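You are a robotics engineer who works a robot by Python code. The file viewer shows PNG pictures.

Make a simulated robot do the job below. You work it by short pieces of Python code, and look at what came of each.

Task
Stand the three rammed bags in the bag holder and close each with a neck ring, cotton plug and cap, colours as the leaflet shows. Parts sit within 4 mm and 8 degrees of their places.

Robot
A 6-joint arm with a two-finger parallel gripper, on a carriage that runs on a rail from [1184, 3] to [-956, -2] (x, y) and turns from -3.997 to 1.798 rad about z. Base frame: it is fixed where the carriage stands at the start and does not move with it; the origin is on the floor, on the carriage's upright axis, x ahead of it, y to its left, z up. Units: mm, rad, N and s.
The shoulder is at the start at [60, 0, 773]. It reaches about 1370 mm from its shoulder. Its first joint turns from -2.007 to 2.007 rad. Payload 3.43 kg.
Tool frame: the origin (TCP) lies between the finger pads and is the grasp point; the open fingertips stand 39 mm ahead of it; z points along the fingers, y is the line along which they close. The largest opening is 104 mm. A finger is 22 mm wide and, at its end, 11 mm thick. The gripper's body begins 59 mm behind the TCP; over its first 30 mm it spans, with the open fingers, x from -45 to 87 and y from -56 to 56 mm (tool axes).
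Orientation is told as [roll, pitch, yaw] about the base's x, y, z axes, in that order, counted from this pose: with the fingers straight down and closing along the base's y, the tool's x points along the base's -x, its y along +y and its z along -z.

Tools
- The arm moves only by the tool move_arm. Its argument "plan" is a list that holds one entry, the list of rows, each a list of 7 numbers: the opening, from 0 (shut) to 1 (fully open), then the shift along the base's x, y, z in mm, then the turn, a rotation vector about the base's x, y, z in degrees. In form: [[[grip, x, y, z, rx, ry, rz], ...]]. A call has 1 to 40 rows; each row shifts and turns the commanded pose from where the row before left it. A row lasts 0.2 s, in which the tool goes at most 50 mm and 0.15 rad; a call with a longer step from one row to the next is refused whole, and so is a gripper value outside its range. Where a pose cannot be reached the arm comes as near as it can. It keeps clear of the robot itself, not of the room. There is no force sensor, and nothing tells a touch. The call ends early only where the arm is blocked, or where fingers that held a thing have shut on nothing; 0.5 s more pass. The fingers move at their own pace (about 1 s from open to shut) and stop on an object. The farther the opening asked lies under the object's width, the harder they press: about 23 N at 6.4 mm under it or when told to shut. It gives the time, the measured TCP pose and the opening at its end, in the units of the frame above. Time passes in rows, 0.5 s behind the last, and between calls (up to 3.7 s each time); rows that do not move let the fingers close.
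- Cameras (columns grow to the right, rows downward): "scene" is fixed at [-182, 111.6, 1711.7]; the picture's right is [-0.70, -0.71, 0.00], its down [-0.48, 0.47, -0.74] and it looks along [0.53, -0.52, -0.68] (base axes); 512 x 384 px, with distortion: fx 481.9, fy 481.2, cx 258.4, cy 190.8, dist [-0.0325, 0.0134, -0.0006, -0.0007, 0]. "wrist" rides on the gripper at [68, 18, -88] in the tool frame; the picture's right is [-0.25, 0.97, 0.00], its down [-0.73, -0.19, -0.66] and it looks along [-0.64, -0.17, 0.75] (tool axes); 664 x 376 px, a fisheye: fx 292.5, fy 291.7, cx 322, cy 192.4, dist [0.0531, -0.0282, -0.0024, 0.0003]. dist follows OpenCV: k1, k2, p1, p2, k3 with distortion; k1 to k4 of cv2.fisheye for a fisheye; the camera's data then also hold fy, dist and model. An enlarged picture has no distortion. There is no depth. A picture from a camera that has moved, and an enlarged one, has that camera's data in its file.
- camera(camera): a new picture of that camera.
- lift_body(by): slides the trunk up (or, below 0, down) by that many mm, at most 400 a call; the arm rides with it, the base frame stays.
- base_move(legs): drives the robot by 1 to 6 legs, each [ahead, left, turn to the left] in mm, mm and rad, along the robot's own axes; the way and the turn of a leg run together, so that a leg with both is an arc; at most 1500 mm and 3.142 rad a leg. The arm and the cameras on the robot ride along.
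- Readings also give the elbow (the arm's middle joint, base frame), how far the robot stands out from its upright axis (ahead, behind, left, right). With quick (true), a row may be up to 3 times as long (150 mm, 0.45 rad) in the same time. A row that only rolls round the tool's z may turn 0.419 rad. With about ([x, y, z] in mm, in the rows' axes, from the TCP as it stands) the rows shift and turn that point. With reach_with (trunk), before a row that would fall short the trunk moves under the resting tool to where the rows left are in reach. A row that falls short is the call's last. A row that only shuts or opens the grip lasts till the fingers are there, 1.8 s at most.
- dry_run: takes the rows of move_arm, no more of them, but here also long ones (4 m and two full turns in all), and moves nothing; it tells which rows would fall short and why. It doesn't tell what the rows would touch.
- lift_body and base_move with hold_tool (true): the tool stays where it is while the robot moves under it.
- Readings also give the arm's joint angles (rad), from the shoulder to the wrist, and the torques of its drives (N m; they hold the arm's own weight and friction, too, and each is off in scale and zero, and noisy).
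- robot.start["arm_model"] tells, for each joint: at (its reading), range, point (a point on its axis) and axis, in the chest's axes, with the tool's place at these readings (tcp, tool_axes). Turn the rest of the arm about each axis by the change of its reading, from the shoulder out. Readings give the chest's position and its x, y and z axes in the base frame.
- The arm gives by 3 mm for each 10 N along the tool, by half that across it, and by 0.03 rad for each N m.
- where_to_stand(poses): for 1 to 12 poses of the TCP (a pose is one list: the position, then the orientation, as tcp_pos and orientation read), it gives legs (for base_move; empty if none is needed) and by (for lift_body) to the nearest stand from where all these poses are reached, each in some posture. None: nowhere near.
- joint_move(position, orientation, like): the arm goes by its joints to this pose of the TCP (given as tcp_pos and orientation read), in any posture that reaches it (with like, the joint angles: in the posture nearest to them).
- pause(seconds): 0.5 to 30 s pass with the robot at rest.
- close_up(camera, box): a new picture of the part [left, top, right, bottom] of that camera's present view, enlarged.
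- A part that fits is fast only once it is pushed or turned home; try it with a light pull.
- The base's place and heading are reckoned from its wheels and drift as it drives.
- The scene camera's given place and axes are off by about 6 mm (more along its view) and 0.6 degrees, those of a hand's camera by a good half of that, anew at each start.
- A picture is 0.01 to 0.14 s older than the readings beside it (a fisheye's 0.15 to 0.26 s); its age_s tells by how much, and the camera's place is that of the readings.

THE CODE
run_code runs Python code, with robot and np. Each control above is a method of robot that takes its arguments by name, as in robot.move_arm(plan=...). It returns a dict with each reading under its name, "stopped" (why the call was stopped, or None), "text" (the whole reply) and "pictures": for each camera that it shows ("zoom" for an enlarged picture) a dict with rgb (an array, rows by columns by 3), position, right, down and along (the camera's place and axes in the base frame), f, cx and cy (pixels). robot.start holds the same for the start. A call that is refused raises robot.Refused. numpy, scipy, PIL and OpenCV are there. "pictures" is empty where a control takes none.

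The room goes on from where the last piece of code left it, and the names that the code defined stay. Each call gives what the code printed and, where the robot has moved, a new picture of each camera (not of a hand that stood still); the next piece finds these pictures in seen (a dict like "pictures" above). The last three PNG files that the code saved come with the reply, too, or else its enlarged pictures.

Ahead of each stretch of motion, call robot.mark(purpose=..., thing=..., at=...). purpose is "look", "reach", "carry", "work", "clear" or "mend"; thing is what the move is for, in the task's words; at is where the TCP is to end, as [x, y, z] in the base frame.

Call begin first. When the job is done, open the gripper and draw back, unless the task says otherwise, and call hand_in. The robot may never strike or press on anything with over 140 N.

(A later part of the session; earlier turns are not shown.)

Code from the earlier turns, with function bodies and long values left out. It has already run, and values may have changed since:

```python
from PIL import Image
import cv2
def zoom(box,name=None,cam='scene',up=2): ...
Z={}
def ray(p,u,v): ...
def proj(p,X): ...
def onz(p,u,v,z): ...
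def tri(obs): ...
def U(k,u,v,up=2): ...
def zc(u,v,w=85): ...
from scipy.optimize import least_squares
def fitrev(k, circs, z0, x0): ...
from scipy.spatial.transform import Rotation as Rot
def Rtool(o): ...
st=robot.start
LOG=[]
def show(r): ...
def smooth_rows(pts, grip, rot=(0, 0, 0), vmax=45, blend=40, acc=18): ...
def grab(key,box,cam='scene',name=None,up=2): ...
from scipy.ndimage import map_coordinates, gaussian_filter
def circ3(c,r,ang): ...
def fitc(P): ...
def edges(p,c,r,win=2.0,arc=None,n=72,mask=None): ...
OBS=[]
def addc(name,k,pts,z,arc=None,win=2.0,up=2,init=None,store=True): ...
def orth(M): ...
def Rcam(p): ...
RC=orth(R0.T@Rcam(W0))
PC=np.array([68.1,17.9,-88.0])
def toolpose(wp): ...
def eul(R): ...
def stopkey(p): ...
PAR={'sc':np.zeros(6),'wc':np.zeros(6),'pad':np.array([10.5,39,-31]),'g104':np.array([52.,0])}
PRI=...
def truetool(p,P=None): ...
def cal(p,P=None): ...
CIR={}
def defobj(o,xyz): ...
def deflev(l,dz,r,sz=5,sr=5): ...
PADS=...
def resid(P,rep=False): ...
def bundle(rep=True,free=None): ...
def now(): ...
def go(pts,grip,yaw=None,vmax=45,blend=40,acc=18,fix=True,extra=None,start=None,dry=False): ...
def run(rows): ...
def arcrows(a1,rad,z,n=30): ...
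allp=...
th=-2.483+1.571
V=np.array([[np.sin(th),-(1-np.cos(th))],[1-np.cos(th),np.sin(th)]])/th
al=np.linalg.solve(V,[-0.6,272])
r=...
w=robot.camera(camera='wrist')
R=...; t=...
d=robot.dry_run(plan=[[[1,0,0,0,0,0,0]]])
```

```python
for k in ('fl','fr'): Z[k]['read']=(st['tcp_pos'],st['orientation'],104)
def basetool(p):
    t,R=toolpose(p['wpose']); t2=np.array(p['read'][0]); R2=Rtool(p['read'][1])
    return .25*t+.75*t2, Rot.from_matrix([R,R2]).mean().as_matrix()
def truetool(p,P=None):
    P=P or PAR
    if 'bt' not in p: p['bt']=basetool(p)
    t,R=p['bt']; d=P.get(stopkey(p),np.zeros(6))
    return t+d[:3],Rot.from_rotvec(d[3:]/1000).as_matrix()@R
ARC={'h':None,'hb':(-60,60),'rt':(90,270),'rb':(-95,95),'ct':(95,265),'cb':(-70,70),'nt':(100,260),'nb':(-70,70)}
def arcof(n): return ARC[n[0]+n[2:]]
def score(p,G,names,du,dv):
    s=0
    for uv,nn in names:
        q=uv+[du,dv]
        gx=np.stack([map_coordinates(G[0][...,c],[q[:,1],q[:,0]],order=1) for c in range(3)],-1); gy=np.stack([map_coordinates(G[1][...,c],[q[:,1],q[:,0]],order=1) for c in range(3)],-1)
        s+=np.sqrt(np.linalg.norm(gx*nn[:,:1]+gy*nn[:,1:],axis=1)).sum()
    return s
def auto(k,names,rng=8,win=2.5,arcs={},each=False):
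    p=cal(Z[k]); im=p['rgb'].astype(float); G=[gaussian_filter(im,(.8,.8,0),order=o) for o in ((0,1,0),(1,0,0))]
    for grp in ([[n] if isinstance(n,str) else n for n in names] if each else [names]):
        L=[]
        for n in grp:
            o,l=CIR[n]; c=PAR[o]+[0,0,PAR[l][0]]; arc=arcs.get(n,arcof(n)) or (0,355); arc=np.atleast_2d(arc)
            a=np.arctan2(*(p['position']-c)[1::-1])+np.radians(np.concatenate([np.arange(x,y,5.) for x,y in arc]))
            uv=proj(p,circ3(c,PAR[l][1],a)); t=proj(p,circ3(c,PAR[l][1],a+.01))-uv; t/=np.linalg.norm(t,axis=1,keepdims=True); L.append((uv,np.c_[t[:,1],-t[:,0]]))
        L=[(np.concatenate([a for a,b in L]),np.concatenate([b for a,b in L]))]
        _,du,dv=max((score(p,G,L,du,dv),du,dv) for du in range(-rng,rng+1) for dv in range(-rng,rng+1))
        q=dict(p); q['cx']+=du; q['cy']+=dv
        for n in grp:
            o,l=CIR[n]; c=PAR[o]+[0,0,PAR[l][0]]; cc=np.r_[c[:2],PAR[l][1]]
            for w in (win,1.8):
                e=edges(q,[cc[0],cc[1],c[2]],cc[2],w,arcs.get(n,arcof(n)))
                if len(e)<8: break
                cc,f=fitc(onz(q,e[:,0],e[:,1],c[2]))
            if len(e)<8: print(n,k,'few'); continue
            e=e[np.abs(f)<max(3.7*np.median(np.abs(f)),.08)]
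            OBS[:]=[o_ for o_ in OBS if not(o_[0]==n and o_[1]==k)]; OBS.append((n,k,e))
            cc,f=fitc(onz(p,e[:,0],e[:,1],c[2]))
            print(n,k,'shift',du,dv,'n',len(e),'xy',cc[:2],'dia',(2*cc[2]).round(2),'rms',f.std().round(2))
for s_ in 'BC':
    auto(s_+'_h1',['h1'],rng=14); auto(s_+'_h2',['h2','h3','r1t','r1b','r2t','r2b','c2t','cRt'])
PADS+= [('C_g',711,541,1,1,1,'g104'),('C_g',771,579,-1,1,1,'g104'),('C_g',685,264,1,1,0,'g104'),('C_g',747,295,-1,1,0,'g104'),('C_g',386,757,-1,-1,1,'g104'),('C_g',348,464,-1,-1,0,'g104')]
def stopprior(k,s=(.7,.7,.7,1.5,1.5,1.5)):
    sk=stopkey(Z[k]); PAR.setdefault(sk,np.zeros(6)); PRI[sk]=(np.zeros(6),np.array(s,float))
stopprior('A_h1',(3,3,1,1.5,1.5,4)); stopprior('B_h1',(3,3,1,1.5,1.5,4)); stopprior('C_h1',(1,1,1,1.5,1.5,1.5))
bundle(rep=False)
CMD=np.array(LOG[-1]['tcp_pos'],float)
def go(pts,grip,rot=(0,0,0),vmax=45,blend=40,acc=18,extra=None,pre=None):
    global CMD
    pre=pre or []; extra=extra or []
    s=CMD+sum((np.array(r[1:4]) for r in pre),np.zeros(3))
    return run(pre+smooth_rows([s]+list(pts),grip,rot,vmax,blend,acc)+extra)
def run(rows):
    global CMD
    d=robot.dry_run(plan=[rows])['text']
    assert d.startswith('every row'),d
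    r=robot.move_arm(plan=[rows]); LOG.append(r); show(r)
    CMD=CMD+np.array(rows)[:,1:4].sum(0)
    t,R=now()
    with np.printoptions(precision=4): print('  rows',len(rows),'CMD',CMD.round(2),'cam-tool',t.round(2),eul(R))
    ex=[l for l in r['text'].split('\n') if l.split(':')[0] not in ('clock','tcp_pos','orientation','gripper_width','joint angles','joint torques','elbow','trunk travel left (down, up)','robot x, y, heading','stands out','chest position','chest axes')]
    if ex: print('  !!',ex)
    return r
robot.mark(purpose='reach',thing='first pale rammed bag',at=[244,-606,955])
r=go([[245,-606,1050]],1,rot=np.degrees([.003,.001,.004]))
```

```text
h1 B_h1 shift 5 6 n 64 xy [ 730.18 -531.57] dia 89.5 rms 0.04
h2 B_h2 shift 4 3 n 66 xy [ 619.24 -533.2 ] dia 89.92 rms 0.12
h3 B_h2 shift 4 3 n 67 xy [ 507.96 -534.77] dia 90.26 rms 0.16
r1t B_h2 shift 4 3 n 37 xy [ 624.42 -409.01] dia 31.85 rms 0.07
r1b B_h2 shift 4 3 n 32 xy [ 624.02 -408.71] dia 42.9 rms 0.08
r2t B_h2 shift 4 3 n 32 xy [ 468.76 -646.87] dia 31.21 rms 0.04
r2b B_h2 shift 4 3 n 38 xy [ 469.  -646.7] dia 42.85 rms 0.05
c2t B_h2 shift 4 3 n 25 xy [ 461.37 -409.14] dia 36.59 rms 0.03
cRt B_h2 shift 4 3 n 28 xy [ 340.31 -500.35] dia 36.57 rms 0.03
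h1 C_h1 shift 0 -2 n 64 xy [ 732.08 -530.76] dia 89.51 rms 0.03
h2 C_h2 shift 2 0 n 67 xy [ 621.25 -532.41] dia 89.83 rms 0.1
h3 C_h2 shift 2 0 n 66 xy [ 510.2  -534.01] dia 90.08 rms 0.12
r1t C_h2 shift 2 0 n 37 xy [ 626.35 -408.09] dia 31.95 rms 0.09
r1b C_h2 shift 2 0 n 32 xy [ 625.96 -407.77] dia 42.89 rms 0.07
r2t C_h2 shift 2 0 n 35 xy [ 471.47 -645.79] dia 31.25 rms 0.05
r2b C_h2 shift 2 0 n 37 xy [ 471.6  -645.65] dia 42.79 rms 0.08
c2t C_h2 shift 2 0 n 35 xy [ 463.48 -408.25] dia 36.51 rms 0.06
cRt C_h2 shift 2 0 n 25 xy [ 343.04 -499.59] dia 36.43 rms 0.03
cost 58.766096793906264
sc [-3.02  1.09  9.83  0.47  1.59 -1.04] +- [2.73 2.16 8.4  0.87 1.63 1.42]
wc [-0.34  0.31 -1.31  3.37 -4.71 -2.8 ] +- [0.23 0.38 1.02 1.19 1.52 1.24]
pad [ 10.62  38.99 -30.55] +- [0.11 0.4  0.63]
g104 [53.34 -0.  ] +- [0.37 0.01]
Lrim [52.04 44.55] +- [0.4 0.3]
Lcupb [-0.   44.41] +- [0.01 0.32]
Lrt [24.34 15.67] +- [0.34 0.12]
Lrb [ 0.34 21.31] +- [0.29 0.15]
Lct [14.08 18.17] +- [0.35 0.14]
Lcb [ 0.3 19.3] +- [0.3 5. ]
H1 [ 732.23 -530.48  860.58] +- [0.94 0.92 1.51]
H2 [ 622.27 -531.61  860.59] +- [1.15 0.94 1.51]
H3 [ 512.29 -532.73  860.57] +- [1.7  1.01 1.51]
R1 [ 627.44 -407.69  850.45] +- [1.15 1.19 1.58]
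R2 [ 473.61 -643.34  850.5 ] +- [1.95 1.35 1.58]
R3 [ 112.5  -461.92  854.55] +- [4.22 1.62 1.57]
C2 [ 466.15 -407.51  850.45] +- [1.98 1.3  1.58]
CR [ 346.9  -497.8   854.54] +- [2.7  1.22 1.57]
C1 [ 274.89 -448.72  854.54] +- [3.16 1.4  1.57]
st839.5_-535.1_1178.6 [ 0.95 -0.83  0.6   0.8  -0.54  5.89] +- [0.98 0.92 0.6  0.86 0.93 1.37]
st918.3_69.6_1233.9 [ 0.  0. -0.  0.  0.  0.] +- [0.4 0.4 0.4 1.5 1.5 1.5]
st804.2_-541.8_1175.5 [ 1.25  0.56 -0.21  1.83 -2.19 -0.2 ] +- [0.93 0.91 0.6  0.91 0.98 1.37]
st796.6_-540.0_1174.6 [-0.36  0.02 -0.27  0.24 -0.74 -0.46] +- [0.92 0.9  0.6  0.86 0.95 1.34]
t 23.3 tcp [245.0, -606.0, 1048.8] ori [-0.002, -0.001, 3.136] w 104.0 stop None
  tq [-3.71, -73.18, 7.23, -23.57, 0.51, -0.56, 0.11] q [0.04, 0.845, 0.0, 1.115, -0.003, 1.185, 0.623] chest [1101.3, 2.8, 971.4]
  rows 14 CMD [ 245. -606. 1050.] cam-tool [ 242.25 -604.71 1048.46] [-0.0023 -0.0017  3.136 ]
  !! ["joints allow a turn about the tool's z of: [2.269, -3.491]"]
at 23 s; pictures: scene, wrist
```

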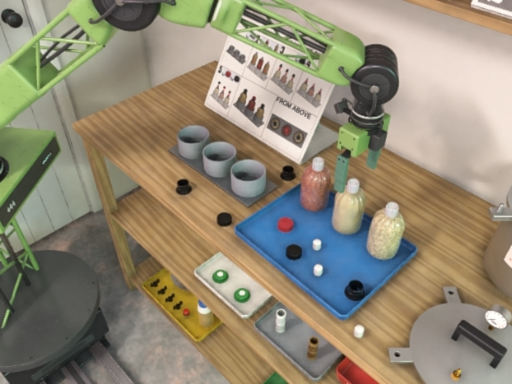

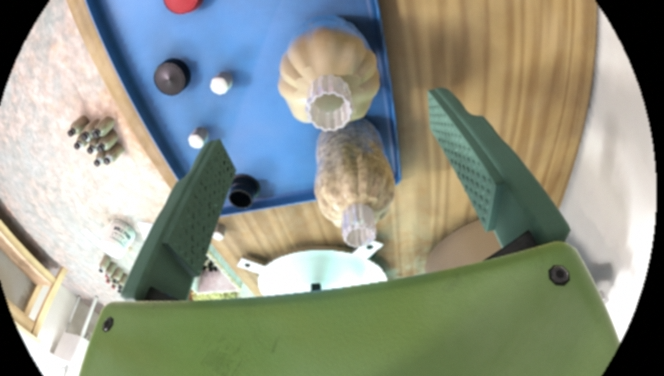

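```python
grab('D_b1',[268,15,392,140],'wrist','a.png')
grab('D_tr',[140,0,290,240],'wrist','b.png')
grab('D_g',[318,125,408,197],'scene','c.png')
grab('D_b2',[295,130,420,255],'wrist')
grab('D_r3',[205,165,285,245],'wrist')
grab('D_c1',[145,45,250,155],'wrist')
```

```text
at 23 s; pictures: a.png, b.png, c.png
```

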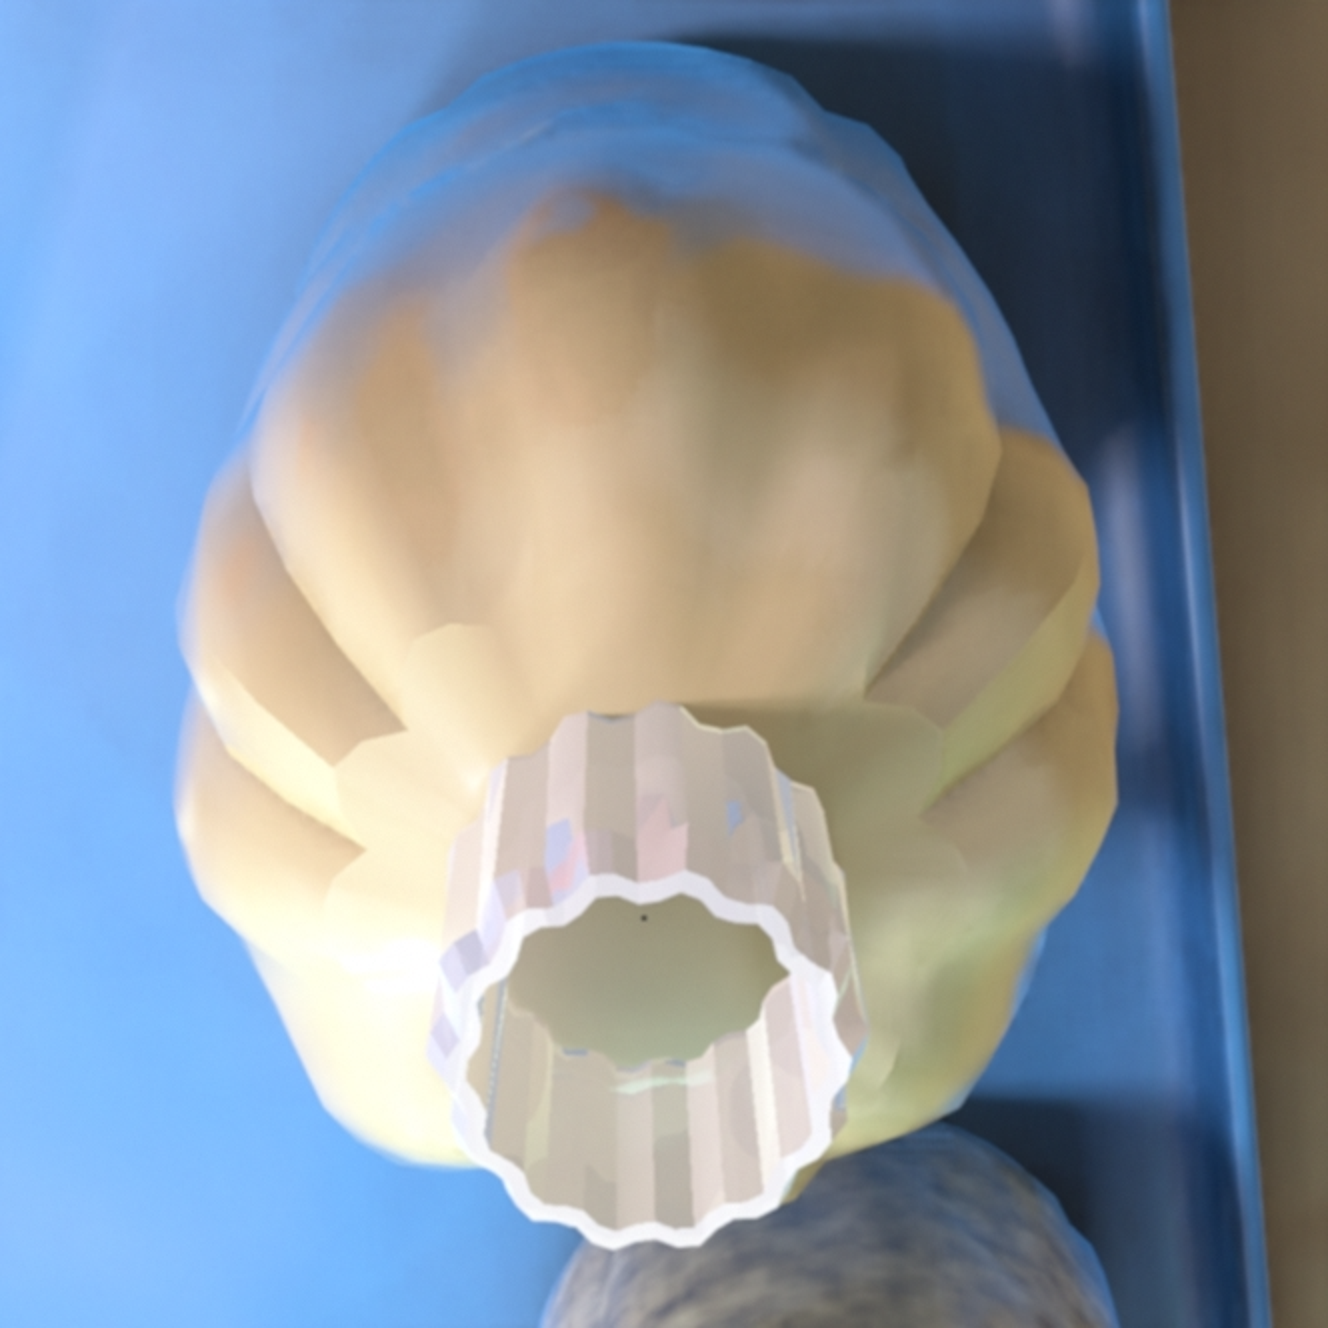

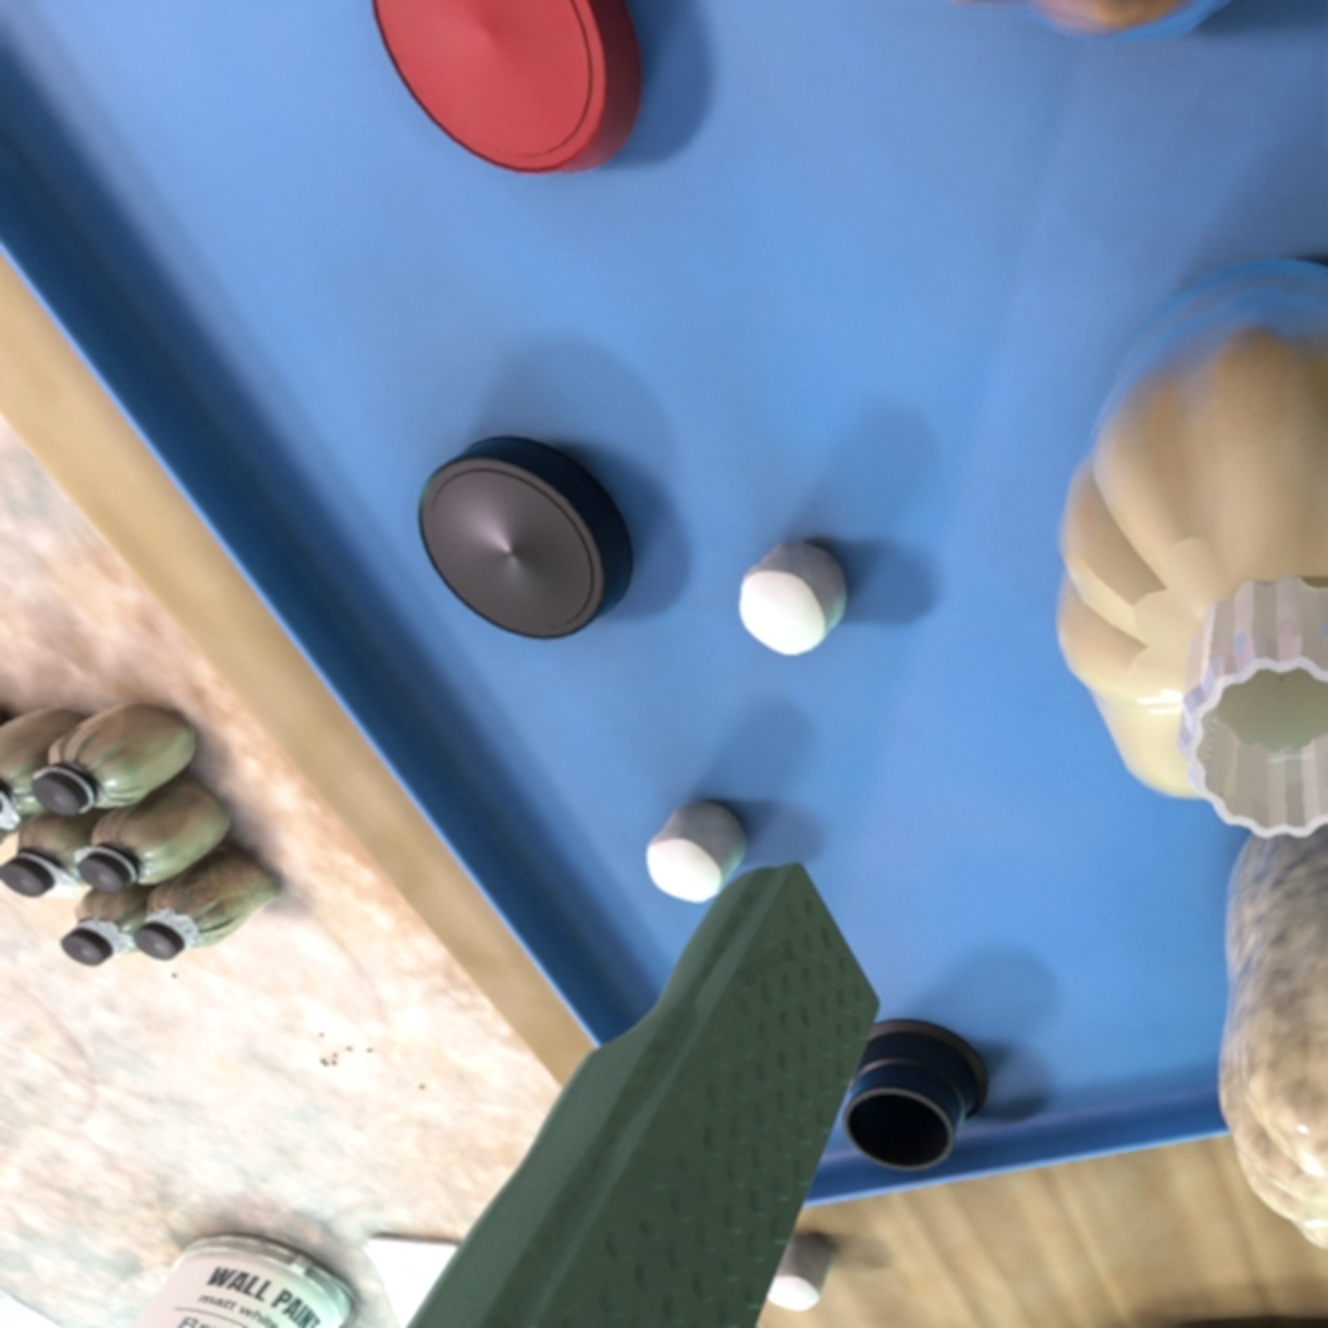

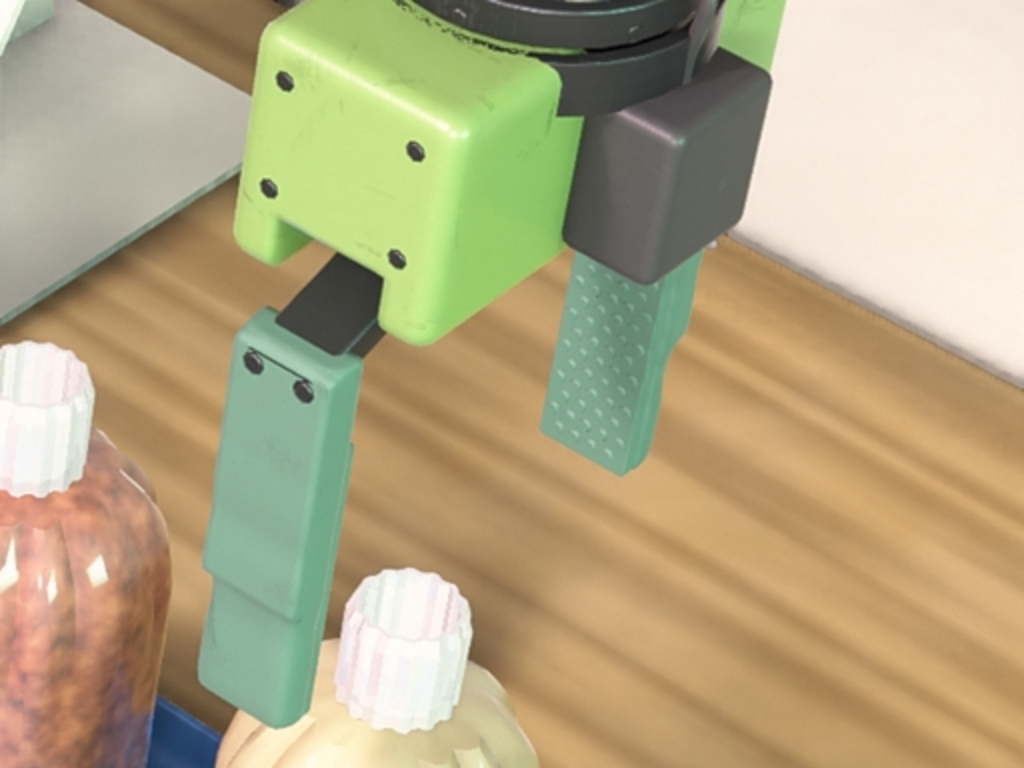

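```python
def hand(n,k,pts,up=2):
    OBS[:]=[o for o in OBS if not(o[0]==n and o[1]==k)]; OBS.append((n,k,(np.array(pts,float)+.5)/up-.5))
deflev('Lnt',0,12.7,.01)
for i,x in {'1':(246,-605,995),'2':(141,-603,995),'R':(351,-607,995)}.items(): defobj('B'+i,x); CIR['n'+i+'t']=('B'+i,'Lnt')
hand('n1t','D_b1',[(598,874),(693,871),(773,905),(833,973),(851,1060),(832,1140),(776,1209),(694,1247),(608,1248),(532,1218),(470,1157),(451,1075),(461,990),(518,912)])
hand('n1t','D_g',[(362,579),(386,569),(412,568),(437,573),(457,586),(349,601),(467,604),(410,642)])
PADS+=[('D_g',541,429,1,1,1,'g104'),('D_g',621,476,-1,1,1,'g104'),('D_g',354,444,-1,-1,0,'g104')]
auto('D_c1',['c1t','c1b'],rng=14,arcs={'c1t':(110,250)}); auto('D_tr',['r3t'],arcs={'r3t':(100,250)}); auto('cp',['c1b','cRb'],rng=2)
stopprior('D_b1'); bundle(rep=False)
p=cal(Z['D_b1']); d=ray(p,*U('D_b1',644,918)[1:]); s=(PAR['B1'][:2]-p['position'][:2])@d[:2]/(d[:2]@d[:2]); print('neck floor',p['position']+s*d)
print(truetool(Z['D_b1'])[0])
def overlay(k,circs,name,up=2):
    p=cal(Z[k]); im=cv2.resize(p['rgb'],None,fx=up,fy=up,interpolation=cv2.INTER_CUBIC).copy()
    for c,r in circs:
        uv=(proj(p,circ3(np.array(c,float),r,np.linspace(0,2*np.pi,60)))+.5)*up-.5
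        for u,v in uv: cv2.circle(im,(int(round(u)),int(round(v))),1,(255,0,255),-1)
    Image.fromarray(im).save(name)
b=PAR['B1']
overlay('b1',[(np.r_[b[:2],z],r) for z,r in [(854.5,33),(864,36),(935,36),(950,33),(b[2],12.7),(971,13.5)]],'a.png')
overlay('D_b2',[(PAR['B2'],12.7)],'b.png',up=1.5)
```

```text
c1t D_c1 shift 14 2 n 29 xy [ 273.82 -451.23] dia 36.51 rms 0.03
c1b D_c1 shift 14 2 n 24 xy [ 273.86 -451.43] dia 37.71 rms 0.06
r3t D_tr shift 4 -1 n 28 xy [ 111.06 -463.6 ] dia 28.52 rms 0.04
c1b cp shift 0 0 n 25 xy [ 274.51 -448.38] dia 37.53 rms 0.08
cRb cp shift 0 0 n 27 xy [ 346.6  -497.52] dia 38.0 rms 0.03
cost 97.54443047272304
sc [-0.48  0.16  8.29 -0.07  0.42 -2.49] +- [1.73 1.14 2.66 0.82 1.33 1.1 ]
wc [-0.44  0.3  -1.72  3.1  -4.12 -3.77] +- [0.2  0.32 0.48 1.03 1.33 1.12]
pad [ 10.69  39.   -30.7 ] +- [0.09 0.4  0.46]
g104 [53.48  0.  ] +- [0.15 0.01]
Lrim [52.15 44.64] +- [0.22 0.1 ]
Lcupb [-0.   44.49] +- [0.01 0.14]
Lrt [24.49 15.67] +- [0.26 0.06]
Lrb [ 0.42 21.34] +- [0.24 0.06]
Lct [14.38 18.21] +- [0.27 0.07]
Lcb [ 0.19 18.94] +- [0.24 0.12]
H1 [ 732.27 -531.11  860.33] +- [0.91 0.78 0.78]
H2 [ 622.11 -532.45  860.35] +- [0.74 0.7  0.78]
H3 [ 511.94 -533.79  860.38] +- [0.62 0.65 0.78]
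R1 [ 627.04 -408.3   850.16] +- [0.78 0.79 0.81]
R2 [ 473.4  -644.67  850.24] +- [0.62 0.66 0.81]
R3 [ 111.59 -463.91  854.08] +- [0.94 0.86 0.82]
C2 [ 465.5  -408.45  850.08] +- [0.65 0.74 0.81]
CR [ 346.17 -499.1   854.15] +- [0.63 0.68 0.81]
C1 [ 273.93 -450.1   854.22] +- [0.7  0.74 0.82]
st839.5_-535.1_1178.6 [ 0.97 -1.38  0.62  0.63 -0.43  6.71] +- [0.97 0.82 0.49 0.84 0.88 1.1 ]
st918.3_69.6_1233.9 [0. 0. 0. 0. 0. 0.] +- [0.4 0.4 0.4 1.5 1.5 1.5]
st804.2_-541.8_1175.5 [ 1.21 -0.09 -0.22  1.74 -2.01  0.58] +- [0.91 0.79 0.49 0.89 0.92 1.1 ]
st796.6_-540.0_1174.6 [-0.4  -0.61 -0.24  0.04 -0.61  0.35] +- [0.89 0.77 0.49 0.84 0.89 1.07]
Lnt [-0.   12.07] +- [0.01 0.07]
B1 [ 247.47 -608.77  994.56] +- [0.7  0.66 0.66]
B2 [ 141. -603.  995.] +- [50. 50. 50.]
BR [ 351. -607.  995.] +- [50. 50. 50.]
st310.4_-623.2_1136.3 [ 0.04  0.4  -0.03  1.31 -0.08 -0.33] +- [0.68 0.66 0.5  1.49 1.18 1.16]
neck floor [ 247.46 -608.8   972.26]
[ 244.35 -605.27 1048.69]
at 23 s; pictures: a.png, b.png
```

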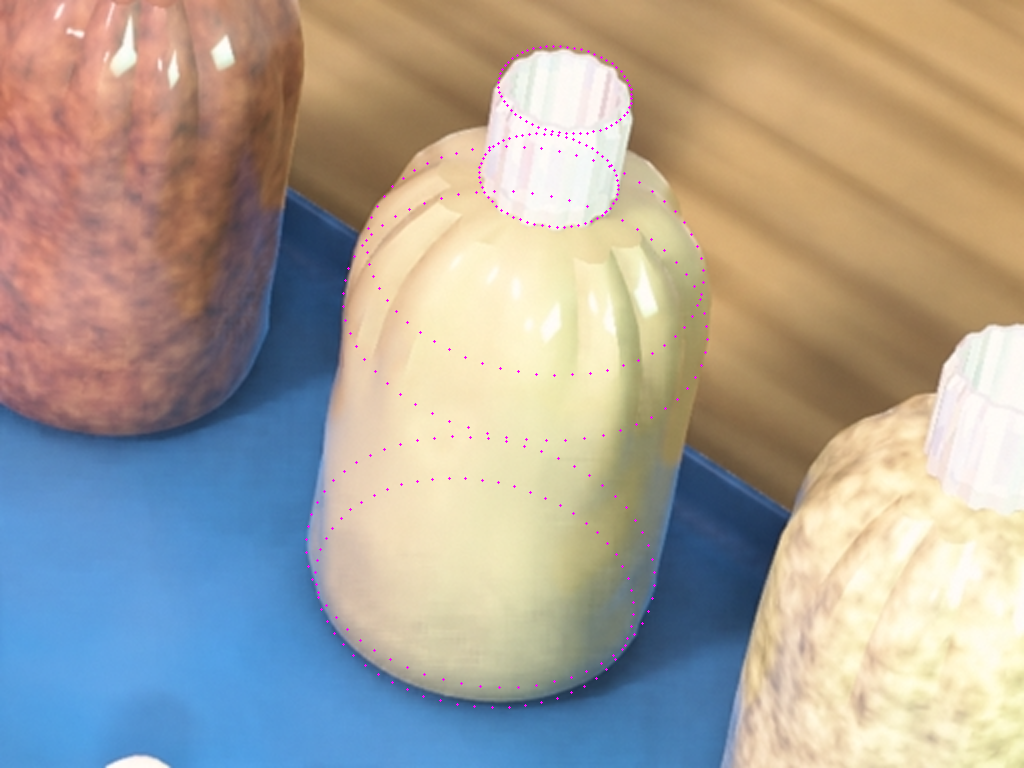

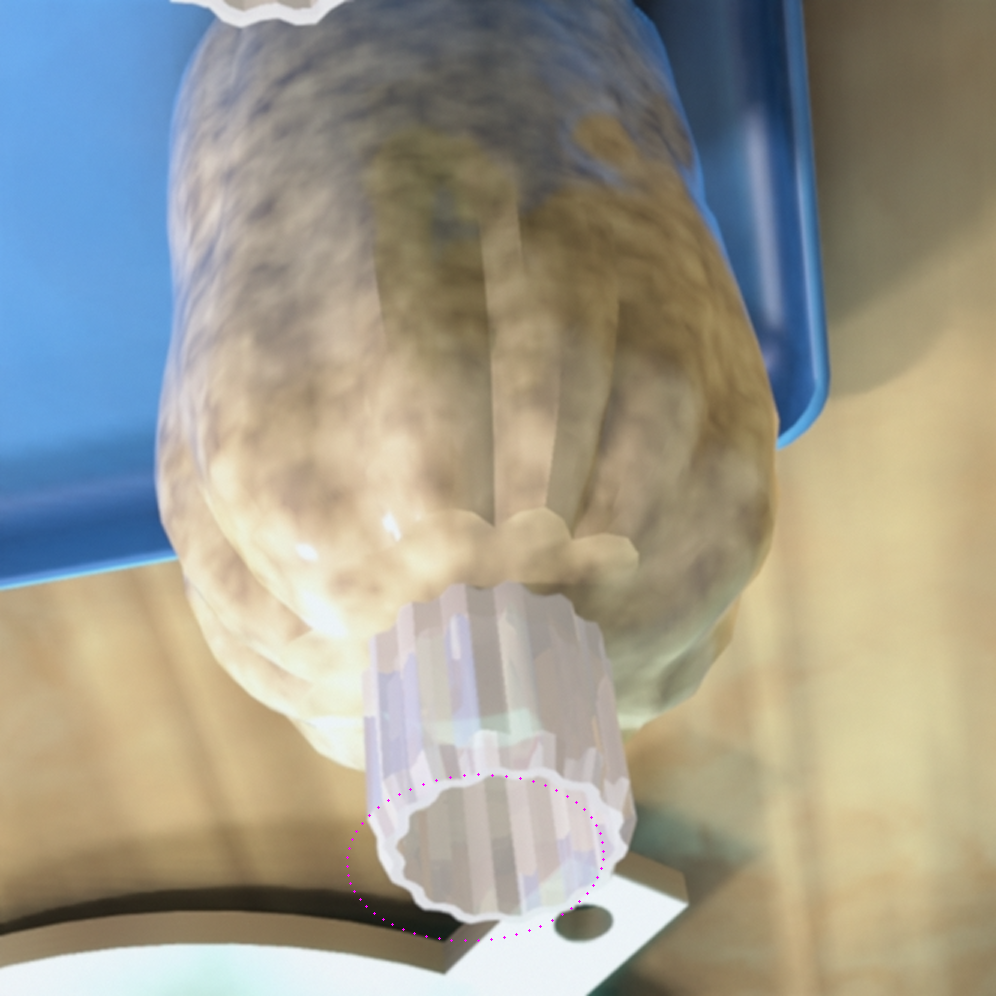

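```python
OBS[:]=[o for o in OBS if not(o[0]=='r3t' and o[1]=='D_tr')]
OFF=np.array([.65,-.7,1.3])
b=PAR['B1'][:2]+OFF[:2]
robot.mark(purpose='reach',thing='first pale rammed bag',at=[*map(float,b),955])
r=go([[*b,1010],[*b,956]],1,vmax=30,acc=12,extra=[[0,0,0,0,0,0,0]])
grab('E_w',[170,60,520,330],'wrist','a.png')
grab('E_g',[300,160,400,240],'scene','b.png')
```

```text
t 25.9 tcp [246.6, -608.4, 954.0] ori [-0.002, -0.002, 3.134] w 71.5 stop None
  tq [-2.58, -75.37, 7.84, -20.91, 0.68, -0.77, 0.41] q [0.035, 0.902, 0.0, 1.199, -0.003, 1.04, 0.63] chest [1101.2, 2.8, 971.4]
  rows 7 CMD [ 248.12 -609.47  956.  ] cam-tool [ 246.61 -610.86  952.88] [-0.0034 -0.0017  3.1381]
  !! ["joints allow a turn about the tool's z of: [2.269, -3.491]"]
at 26 s; pictures: scene, wrist, a.png, b.png
```

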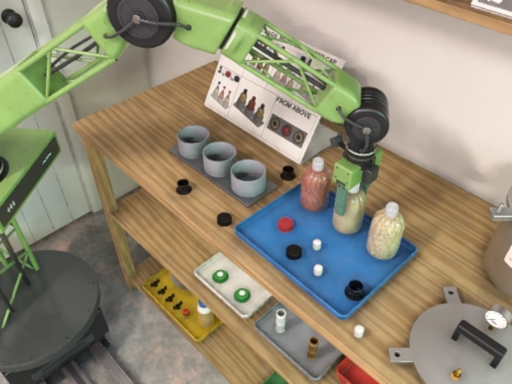

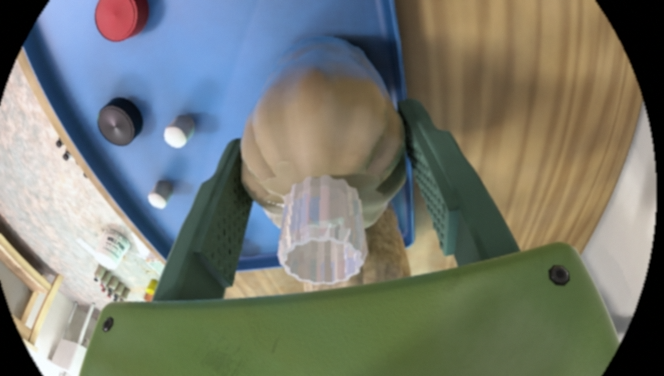

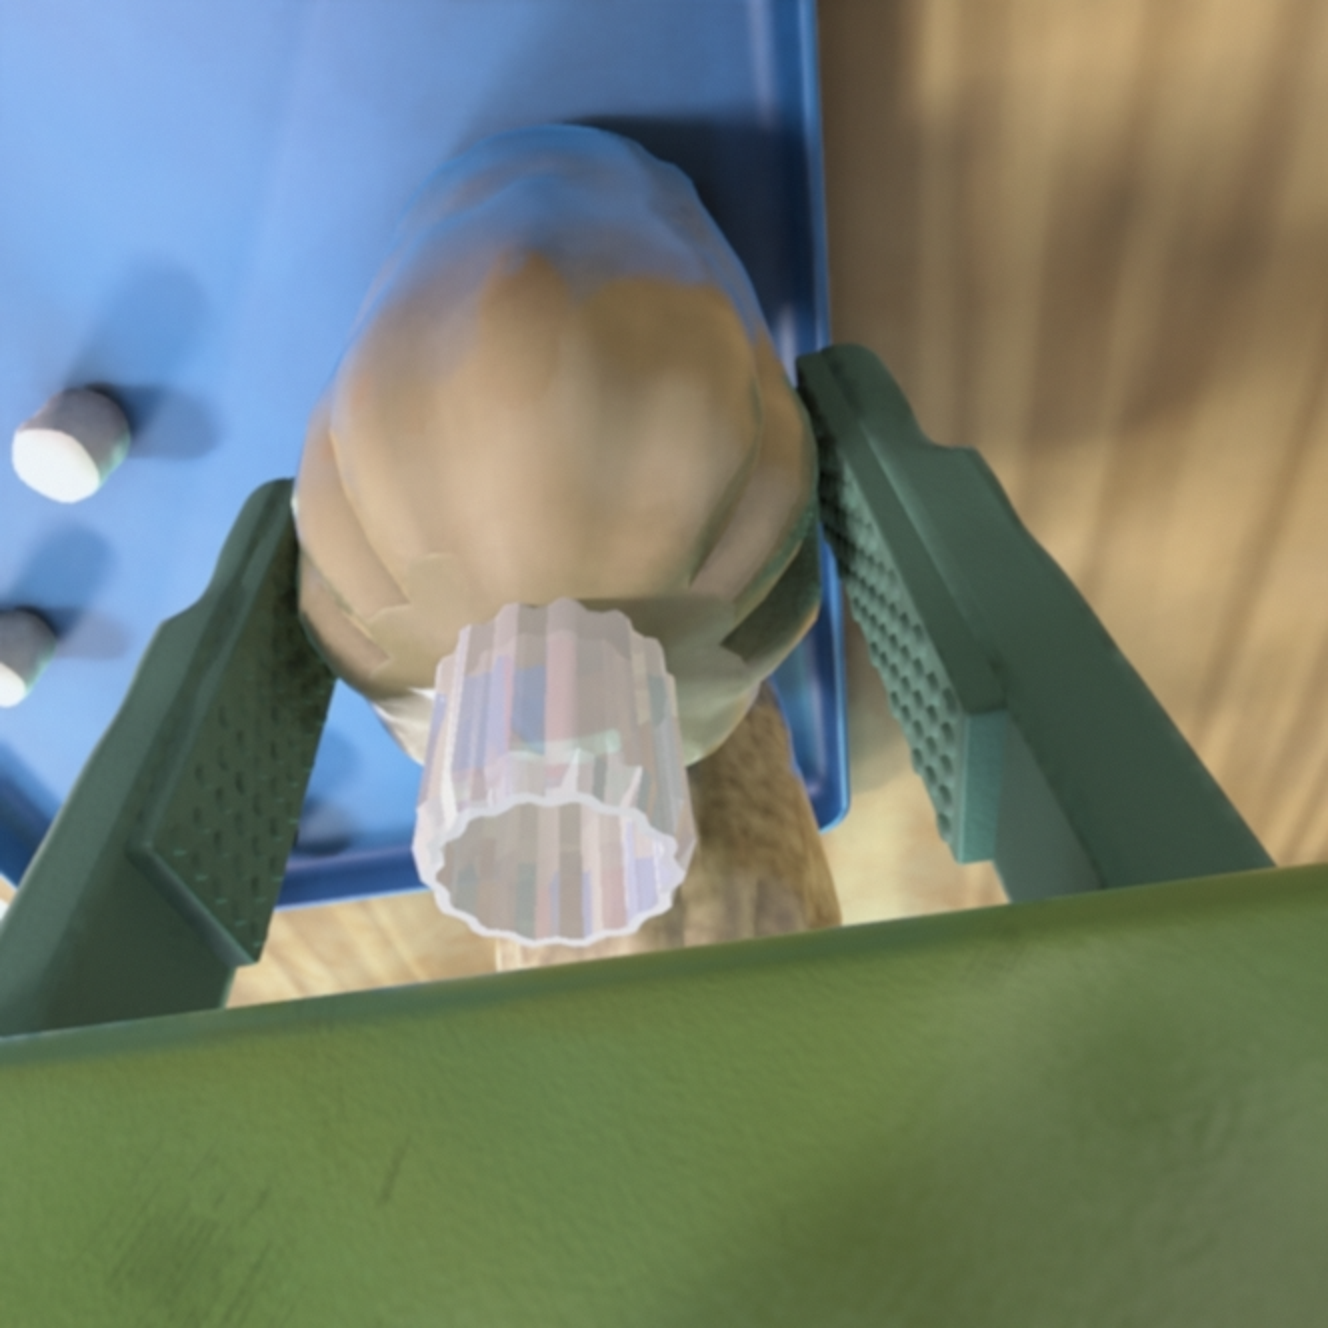

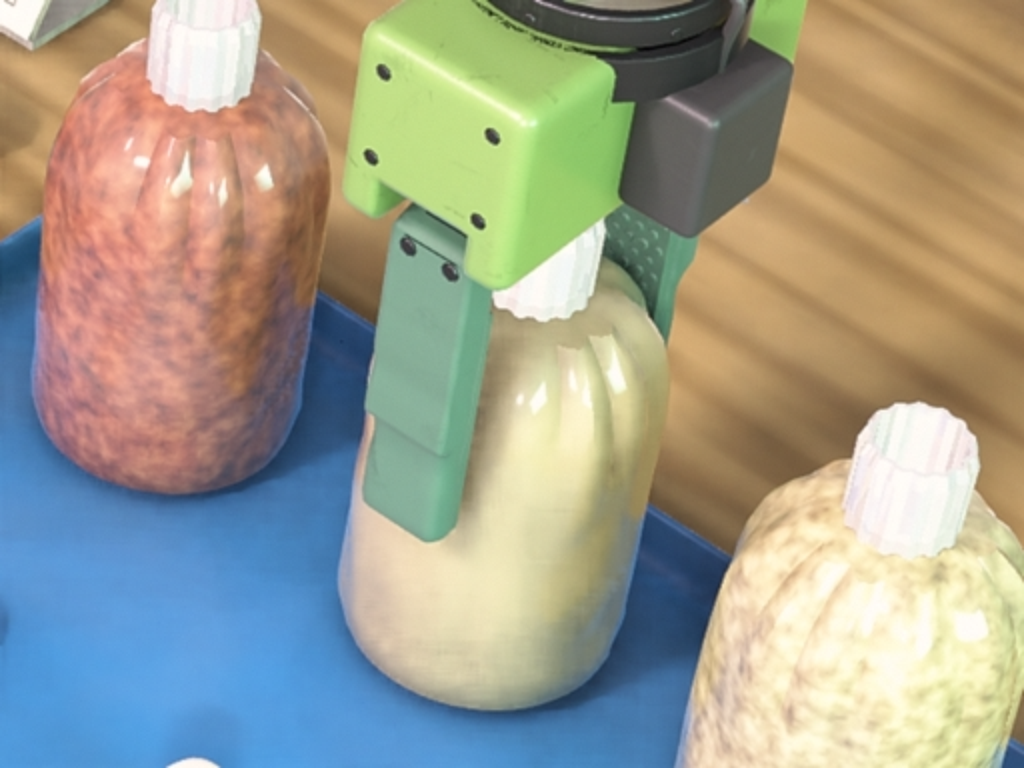

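```python
def toolcam(k):
    q=dict(Z[k]); d=PAR['wc']; q['position']=PC+RC@d[:3]; R=RC@Rot.from_rotvec(d[3:]/1000).as_matrix(); q['right'],q['down'],q['along']=R.T; return q
def padfit(k,pts,w):
    q=toolcam(k)
    f=lambda g:np.concatenate([proj(q,[sx*PAR['pad'][0],sy*g[0]+g[2],(PAR['pad'][1] if tip else PAR['pad'][2])+g[1]])[0]-U(k,u,v)[1:] for u,v,sx,sy,tip in pts])
    s=least_squares(f,[w/2,0,0]); print('half gap, dz, dy',s.x,'px',s.fun)
padfit('E_w',[(797,358,1,1,1),(968,713,1,1,0),(957,862,-1,1,0),(148,848,1,-1,0),(257,962,-1,-1,0)],71.5)
def fitknown(p,e,r,z0):
    def f(c):
        X=onz(p,e[:,0],e[:,1],c[2]); return np.hypot(X[:,0]-c[0],X[:,1]-c[1])-r
    c=onz(p,*e.mean(0),z0); s=least_squares(f,c,loss='soft_l1',f_scale=.1); return s.x,s.fun.std()
def H(pts,up=2): return (np.array(pts,float)+.5)/up-.5
print(fitknown(toolcam('E_w'),H([(429,877),(572,793),(685,872),(580,946),(447,825),(670,907),(476,931),(650,825)]),12.07,-40))
grab('E_c',[85,0,210,160],'wrist'); auto('E_c',['c1t','c1b','cRt','cRb'],rng=8,arcs={'c1t':(120,240),'cRt':(120,240),'c1b':(-60,60),'cRb':(-60,60)})
stopprior('E_c'); bundle(rep=False,free=[stopkey(Z['E_c'])]); print(truetool(Z['E_c'])[0])
```

```text
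half gap, dz, dy [37.14 -6.07 -0.29] px [-0.33  0.22 -0.71 -1.71  0.86  0.8   1.31  0.14 -1.31  0.98]
(array([  0.16,  -0.4 , -39.27]), np.float64(0.2516113360503087))
c1t E_c shift -8 -4 n 25 xy [ 275.46 -449.38] dia 36.57 rms 0.03
c1b E_c shift -8 -4 n 24 xy [ 275.2  -448.76] dia 38.42 rms 0.05
cRt E_c shift -8 -4 n 25 xy [ 347.31 -497.82] dia 36.35 rms 0.03
cRb E_c shift -8 -4 n 22 xy [ 347.35 -497.54] dia 38.34 rms 0.02
cost 91.04178821194336
st314.8_-629.3_1040.7 [-1.08 -1.56  0.5   0.7   1.75 -0.12] +- [0.25 0.21 0.3  1.39 1.46 1.05]
[ 245.53 -610.58  954.22]
at 26 s; pictures: 182_zoom.png
```

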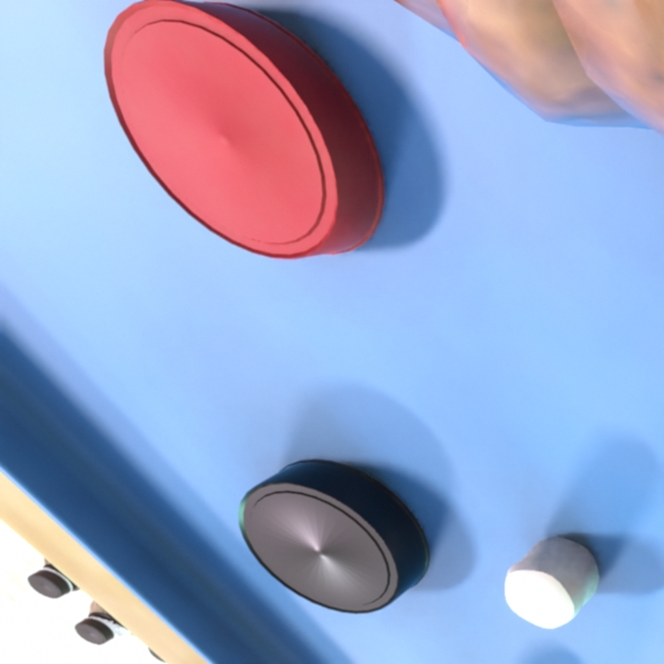

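```python
bundle(rep=False); print(truetool(Z['E_c'])[0],truetool(Z['D_b1'])[0],truetool(Z['C_h1'])[0])
b=PAR['B1']
overlay('E_g',[(np.r_[b[:2],z],r) for z,r in [(854.5,33),(864,36),(935,36),(971,13.5)]],'a.png')
h=PAR['H1']
robot.mark(purpose='carry',thing='first pale rammed bag',at=[float(h[0]),float(h[1]),960])
CMD=np.array([246.6,-609.3,954.2])
r=go([[247,-606,1000],[255,-495,1030],[440,-497,1030],[h[0],h[1],1027]],0,blend=[30,45,60],vmax=42,acc=14)
grab('F_w',[170,0,520,330],'wrist','b.png')
grab('F_g',[140,85,245,164],'scene','c.png')
```

```text
cost 84.13947038230125
sc [-1.26  0.3   9.42  0.05  0.52 -2.03] +- [1.65 1.11 2.37 0.82 1.28 1.06]
wc [-0.42  0.32 -1.47  3.64 -4.45 -3.62] +- [0.19 0.32 0.46 1.04 1.27 1.1 ]
pad [ 10.66  39.   -30.6 ] +- [0.09 0.4  0.46]
g104 [53.39  0.  ] +- [0.14 0.01]
Lrim [52.07 44.58] +- [0.22 0.09]
Lcupb [-0.   44.45] +- [0.01 0.13]
Lrt [24.47 15.68] +- [0.26 0.06]
Lrb [ 0.45 21.32] +- [0.24 0.06]
Lct [14.22 18.19] +- [0.26 0.07]
Lcb [ 0.18 19.  ] +- [0.24 0.11]
H1 [ 732.36 -530.68  860.53] +- [0.87 0.74 0.7 ]
H2 [ 622.33 -531.97  860.54] +- [0.7  0.64 0.7 ]
H3 [ 512.3  -533.26  860.54] +- [0.57 0.58 0.7 ]
R1 [ 627.33 -407.97  850.29] +- [0.75 0.72 0.73]
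R2 [ 473.75 -644.    850.34] +- [0.55 0.58 0.72]
R3 [ 112.24 -463.14  854.34] +- [0.75 0.79 0.73]
C2 [ 465.97 -408.05  850.29] +- [0.59 0.66 0.73]
CR [ 346.72 -498.54  854.33] +- [0.52 0.59 0.72]
C1 [ 274.72 -449.7   854.28] +- [0.57 0.66 0.72]
st839.5_-535.1_1178.6 [ 1.01 -0.98  0.68  0.49 -0.22  6.59] +- [0.94 0.79 0.46 0.83 0.87 1.1 ]
st918.3_69.6_1233.9 [-0. -0.  0. -0. -0. -0.] +- [0.4 0.4 0.4 1.5 1.5 1.5]
st804.2_-541.8_1175.5 [ 1.29  0.34 -0.15  1.56 -1.85  0.48] +- [0.88 0.75 0.46 0.88 0.91 1.1 ]
st796.6_-540.0_1174.6 [-0.32 -0.19 -0.19 -0.08 -0.43  0.24] +- [0.87 0.73 0.45 0.83 0.88 1.07]
Lnt [-0.   12.04] +- [0.01 0.07]
B1 [ 248.08 -608.14  994.41] +- [0.56 0.61 0.63]
B2 [ 141. -603.  995.] +- [50. 50. 50.]
BR [ 351. -607.  995.] +- [50. 50. 50.]
st310.4_-623.2_1136.3 [ 0.47  1.04 -0.4   1.29 -1.61 -0.62] +- [0.55 0.62 0.46 1.46 1.48 1.35]
st314.8_-629.3_1040.7 [-0.48 -0.79  0.28  0.36  0.64 -0.04] +- [0.55 0.61 0.5  1.41 1.43 1.28]
[ 246.12 -609.81  954.  ] [ 244.78 -604.64 1048.32] [ 729.96 -522.11 1088.86]
t 30.0 tcp [732.7, -529.1, 1026.9] ori [-0.002, -0.002, 3.134] w 71.5 stop None
  tq [-2.28, -44.96, 8.35, -16.44, 0.74, -0.6, 0.13] q [-0.344, 0.374, 0.0, 2.173, -0.005, 0.597, 1.011] chest [1101.1, 2.8, 971.4]
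  rows 18 CMD [ 732.36 -530.68 1027.  ] cam-tool [ 733.85 -529.7  1026.28] [-0.0051 -0.0028  3.1364]
  !! ["joints allow a turn about the tool's z of: [1.92, -4.014]"]
at 30 s; pictures: scene, wrist, a.png, b.png, c.png
```

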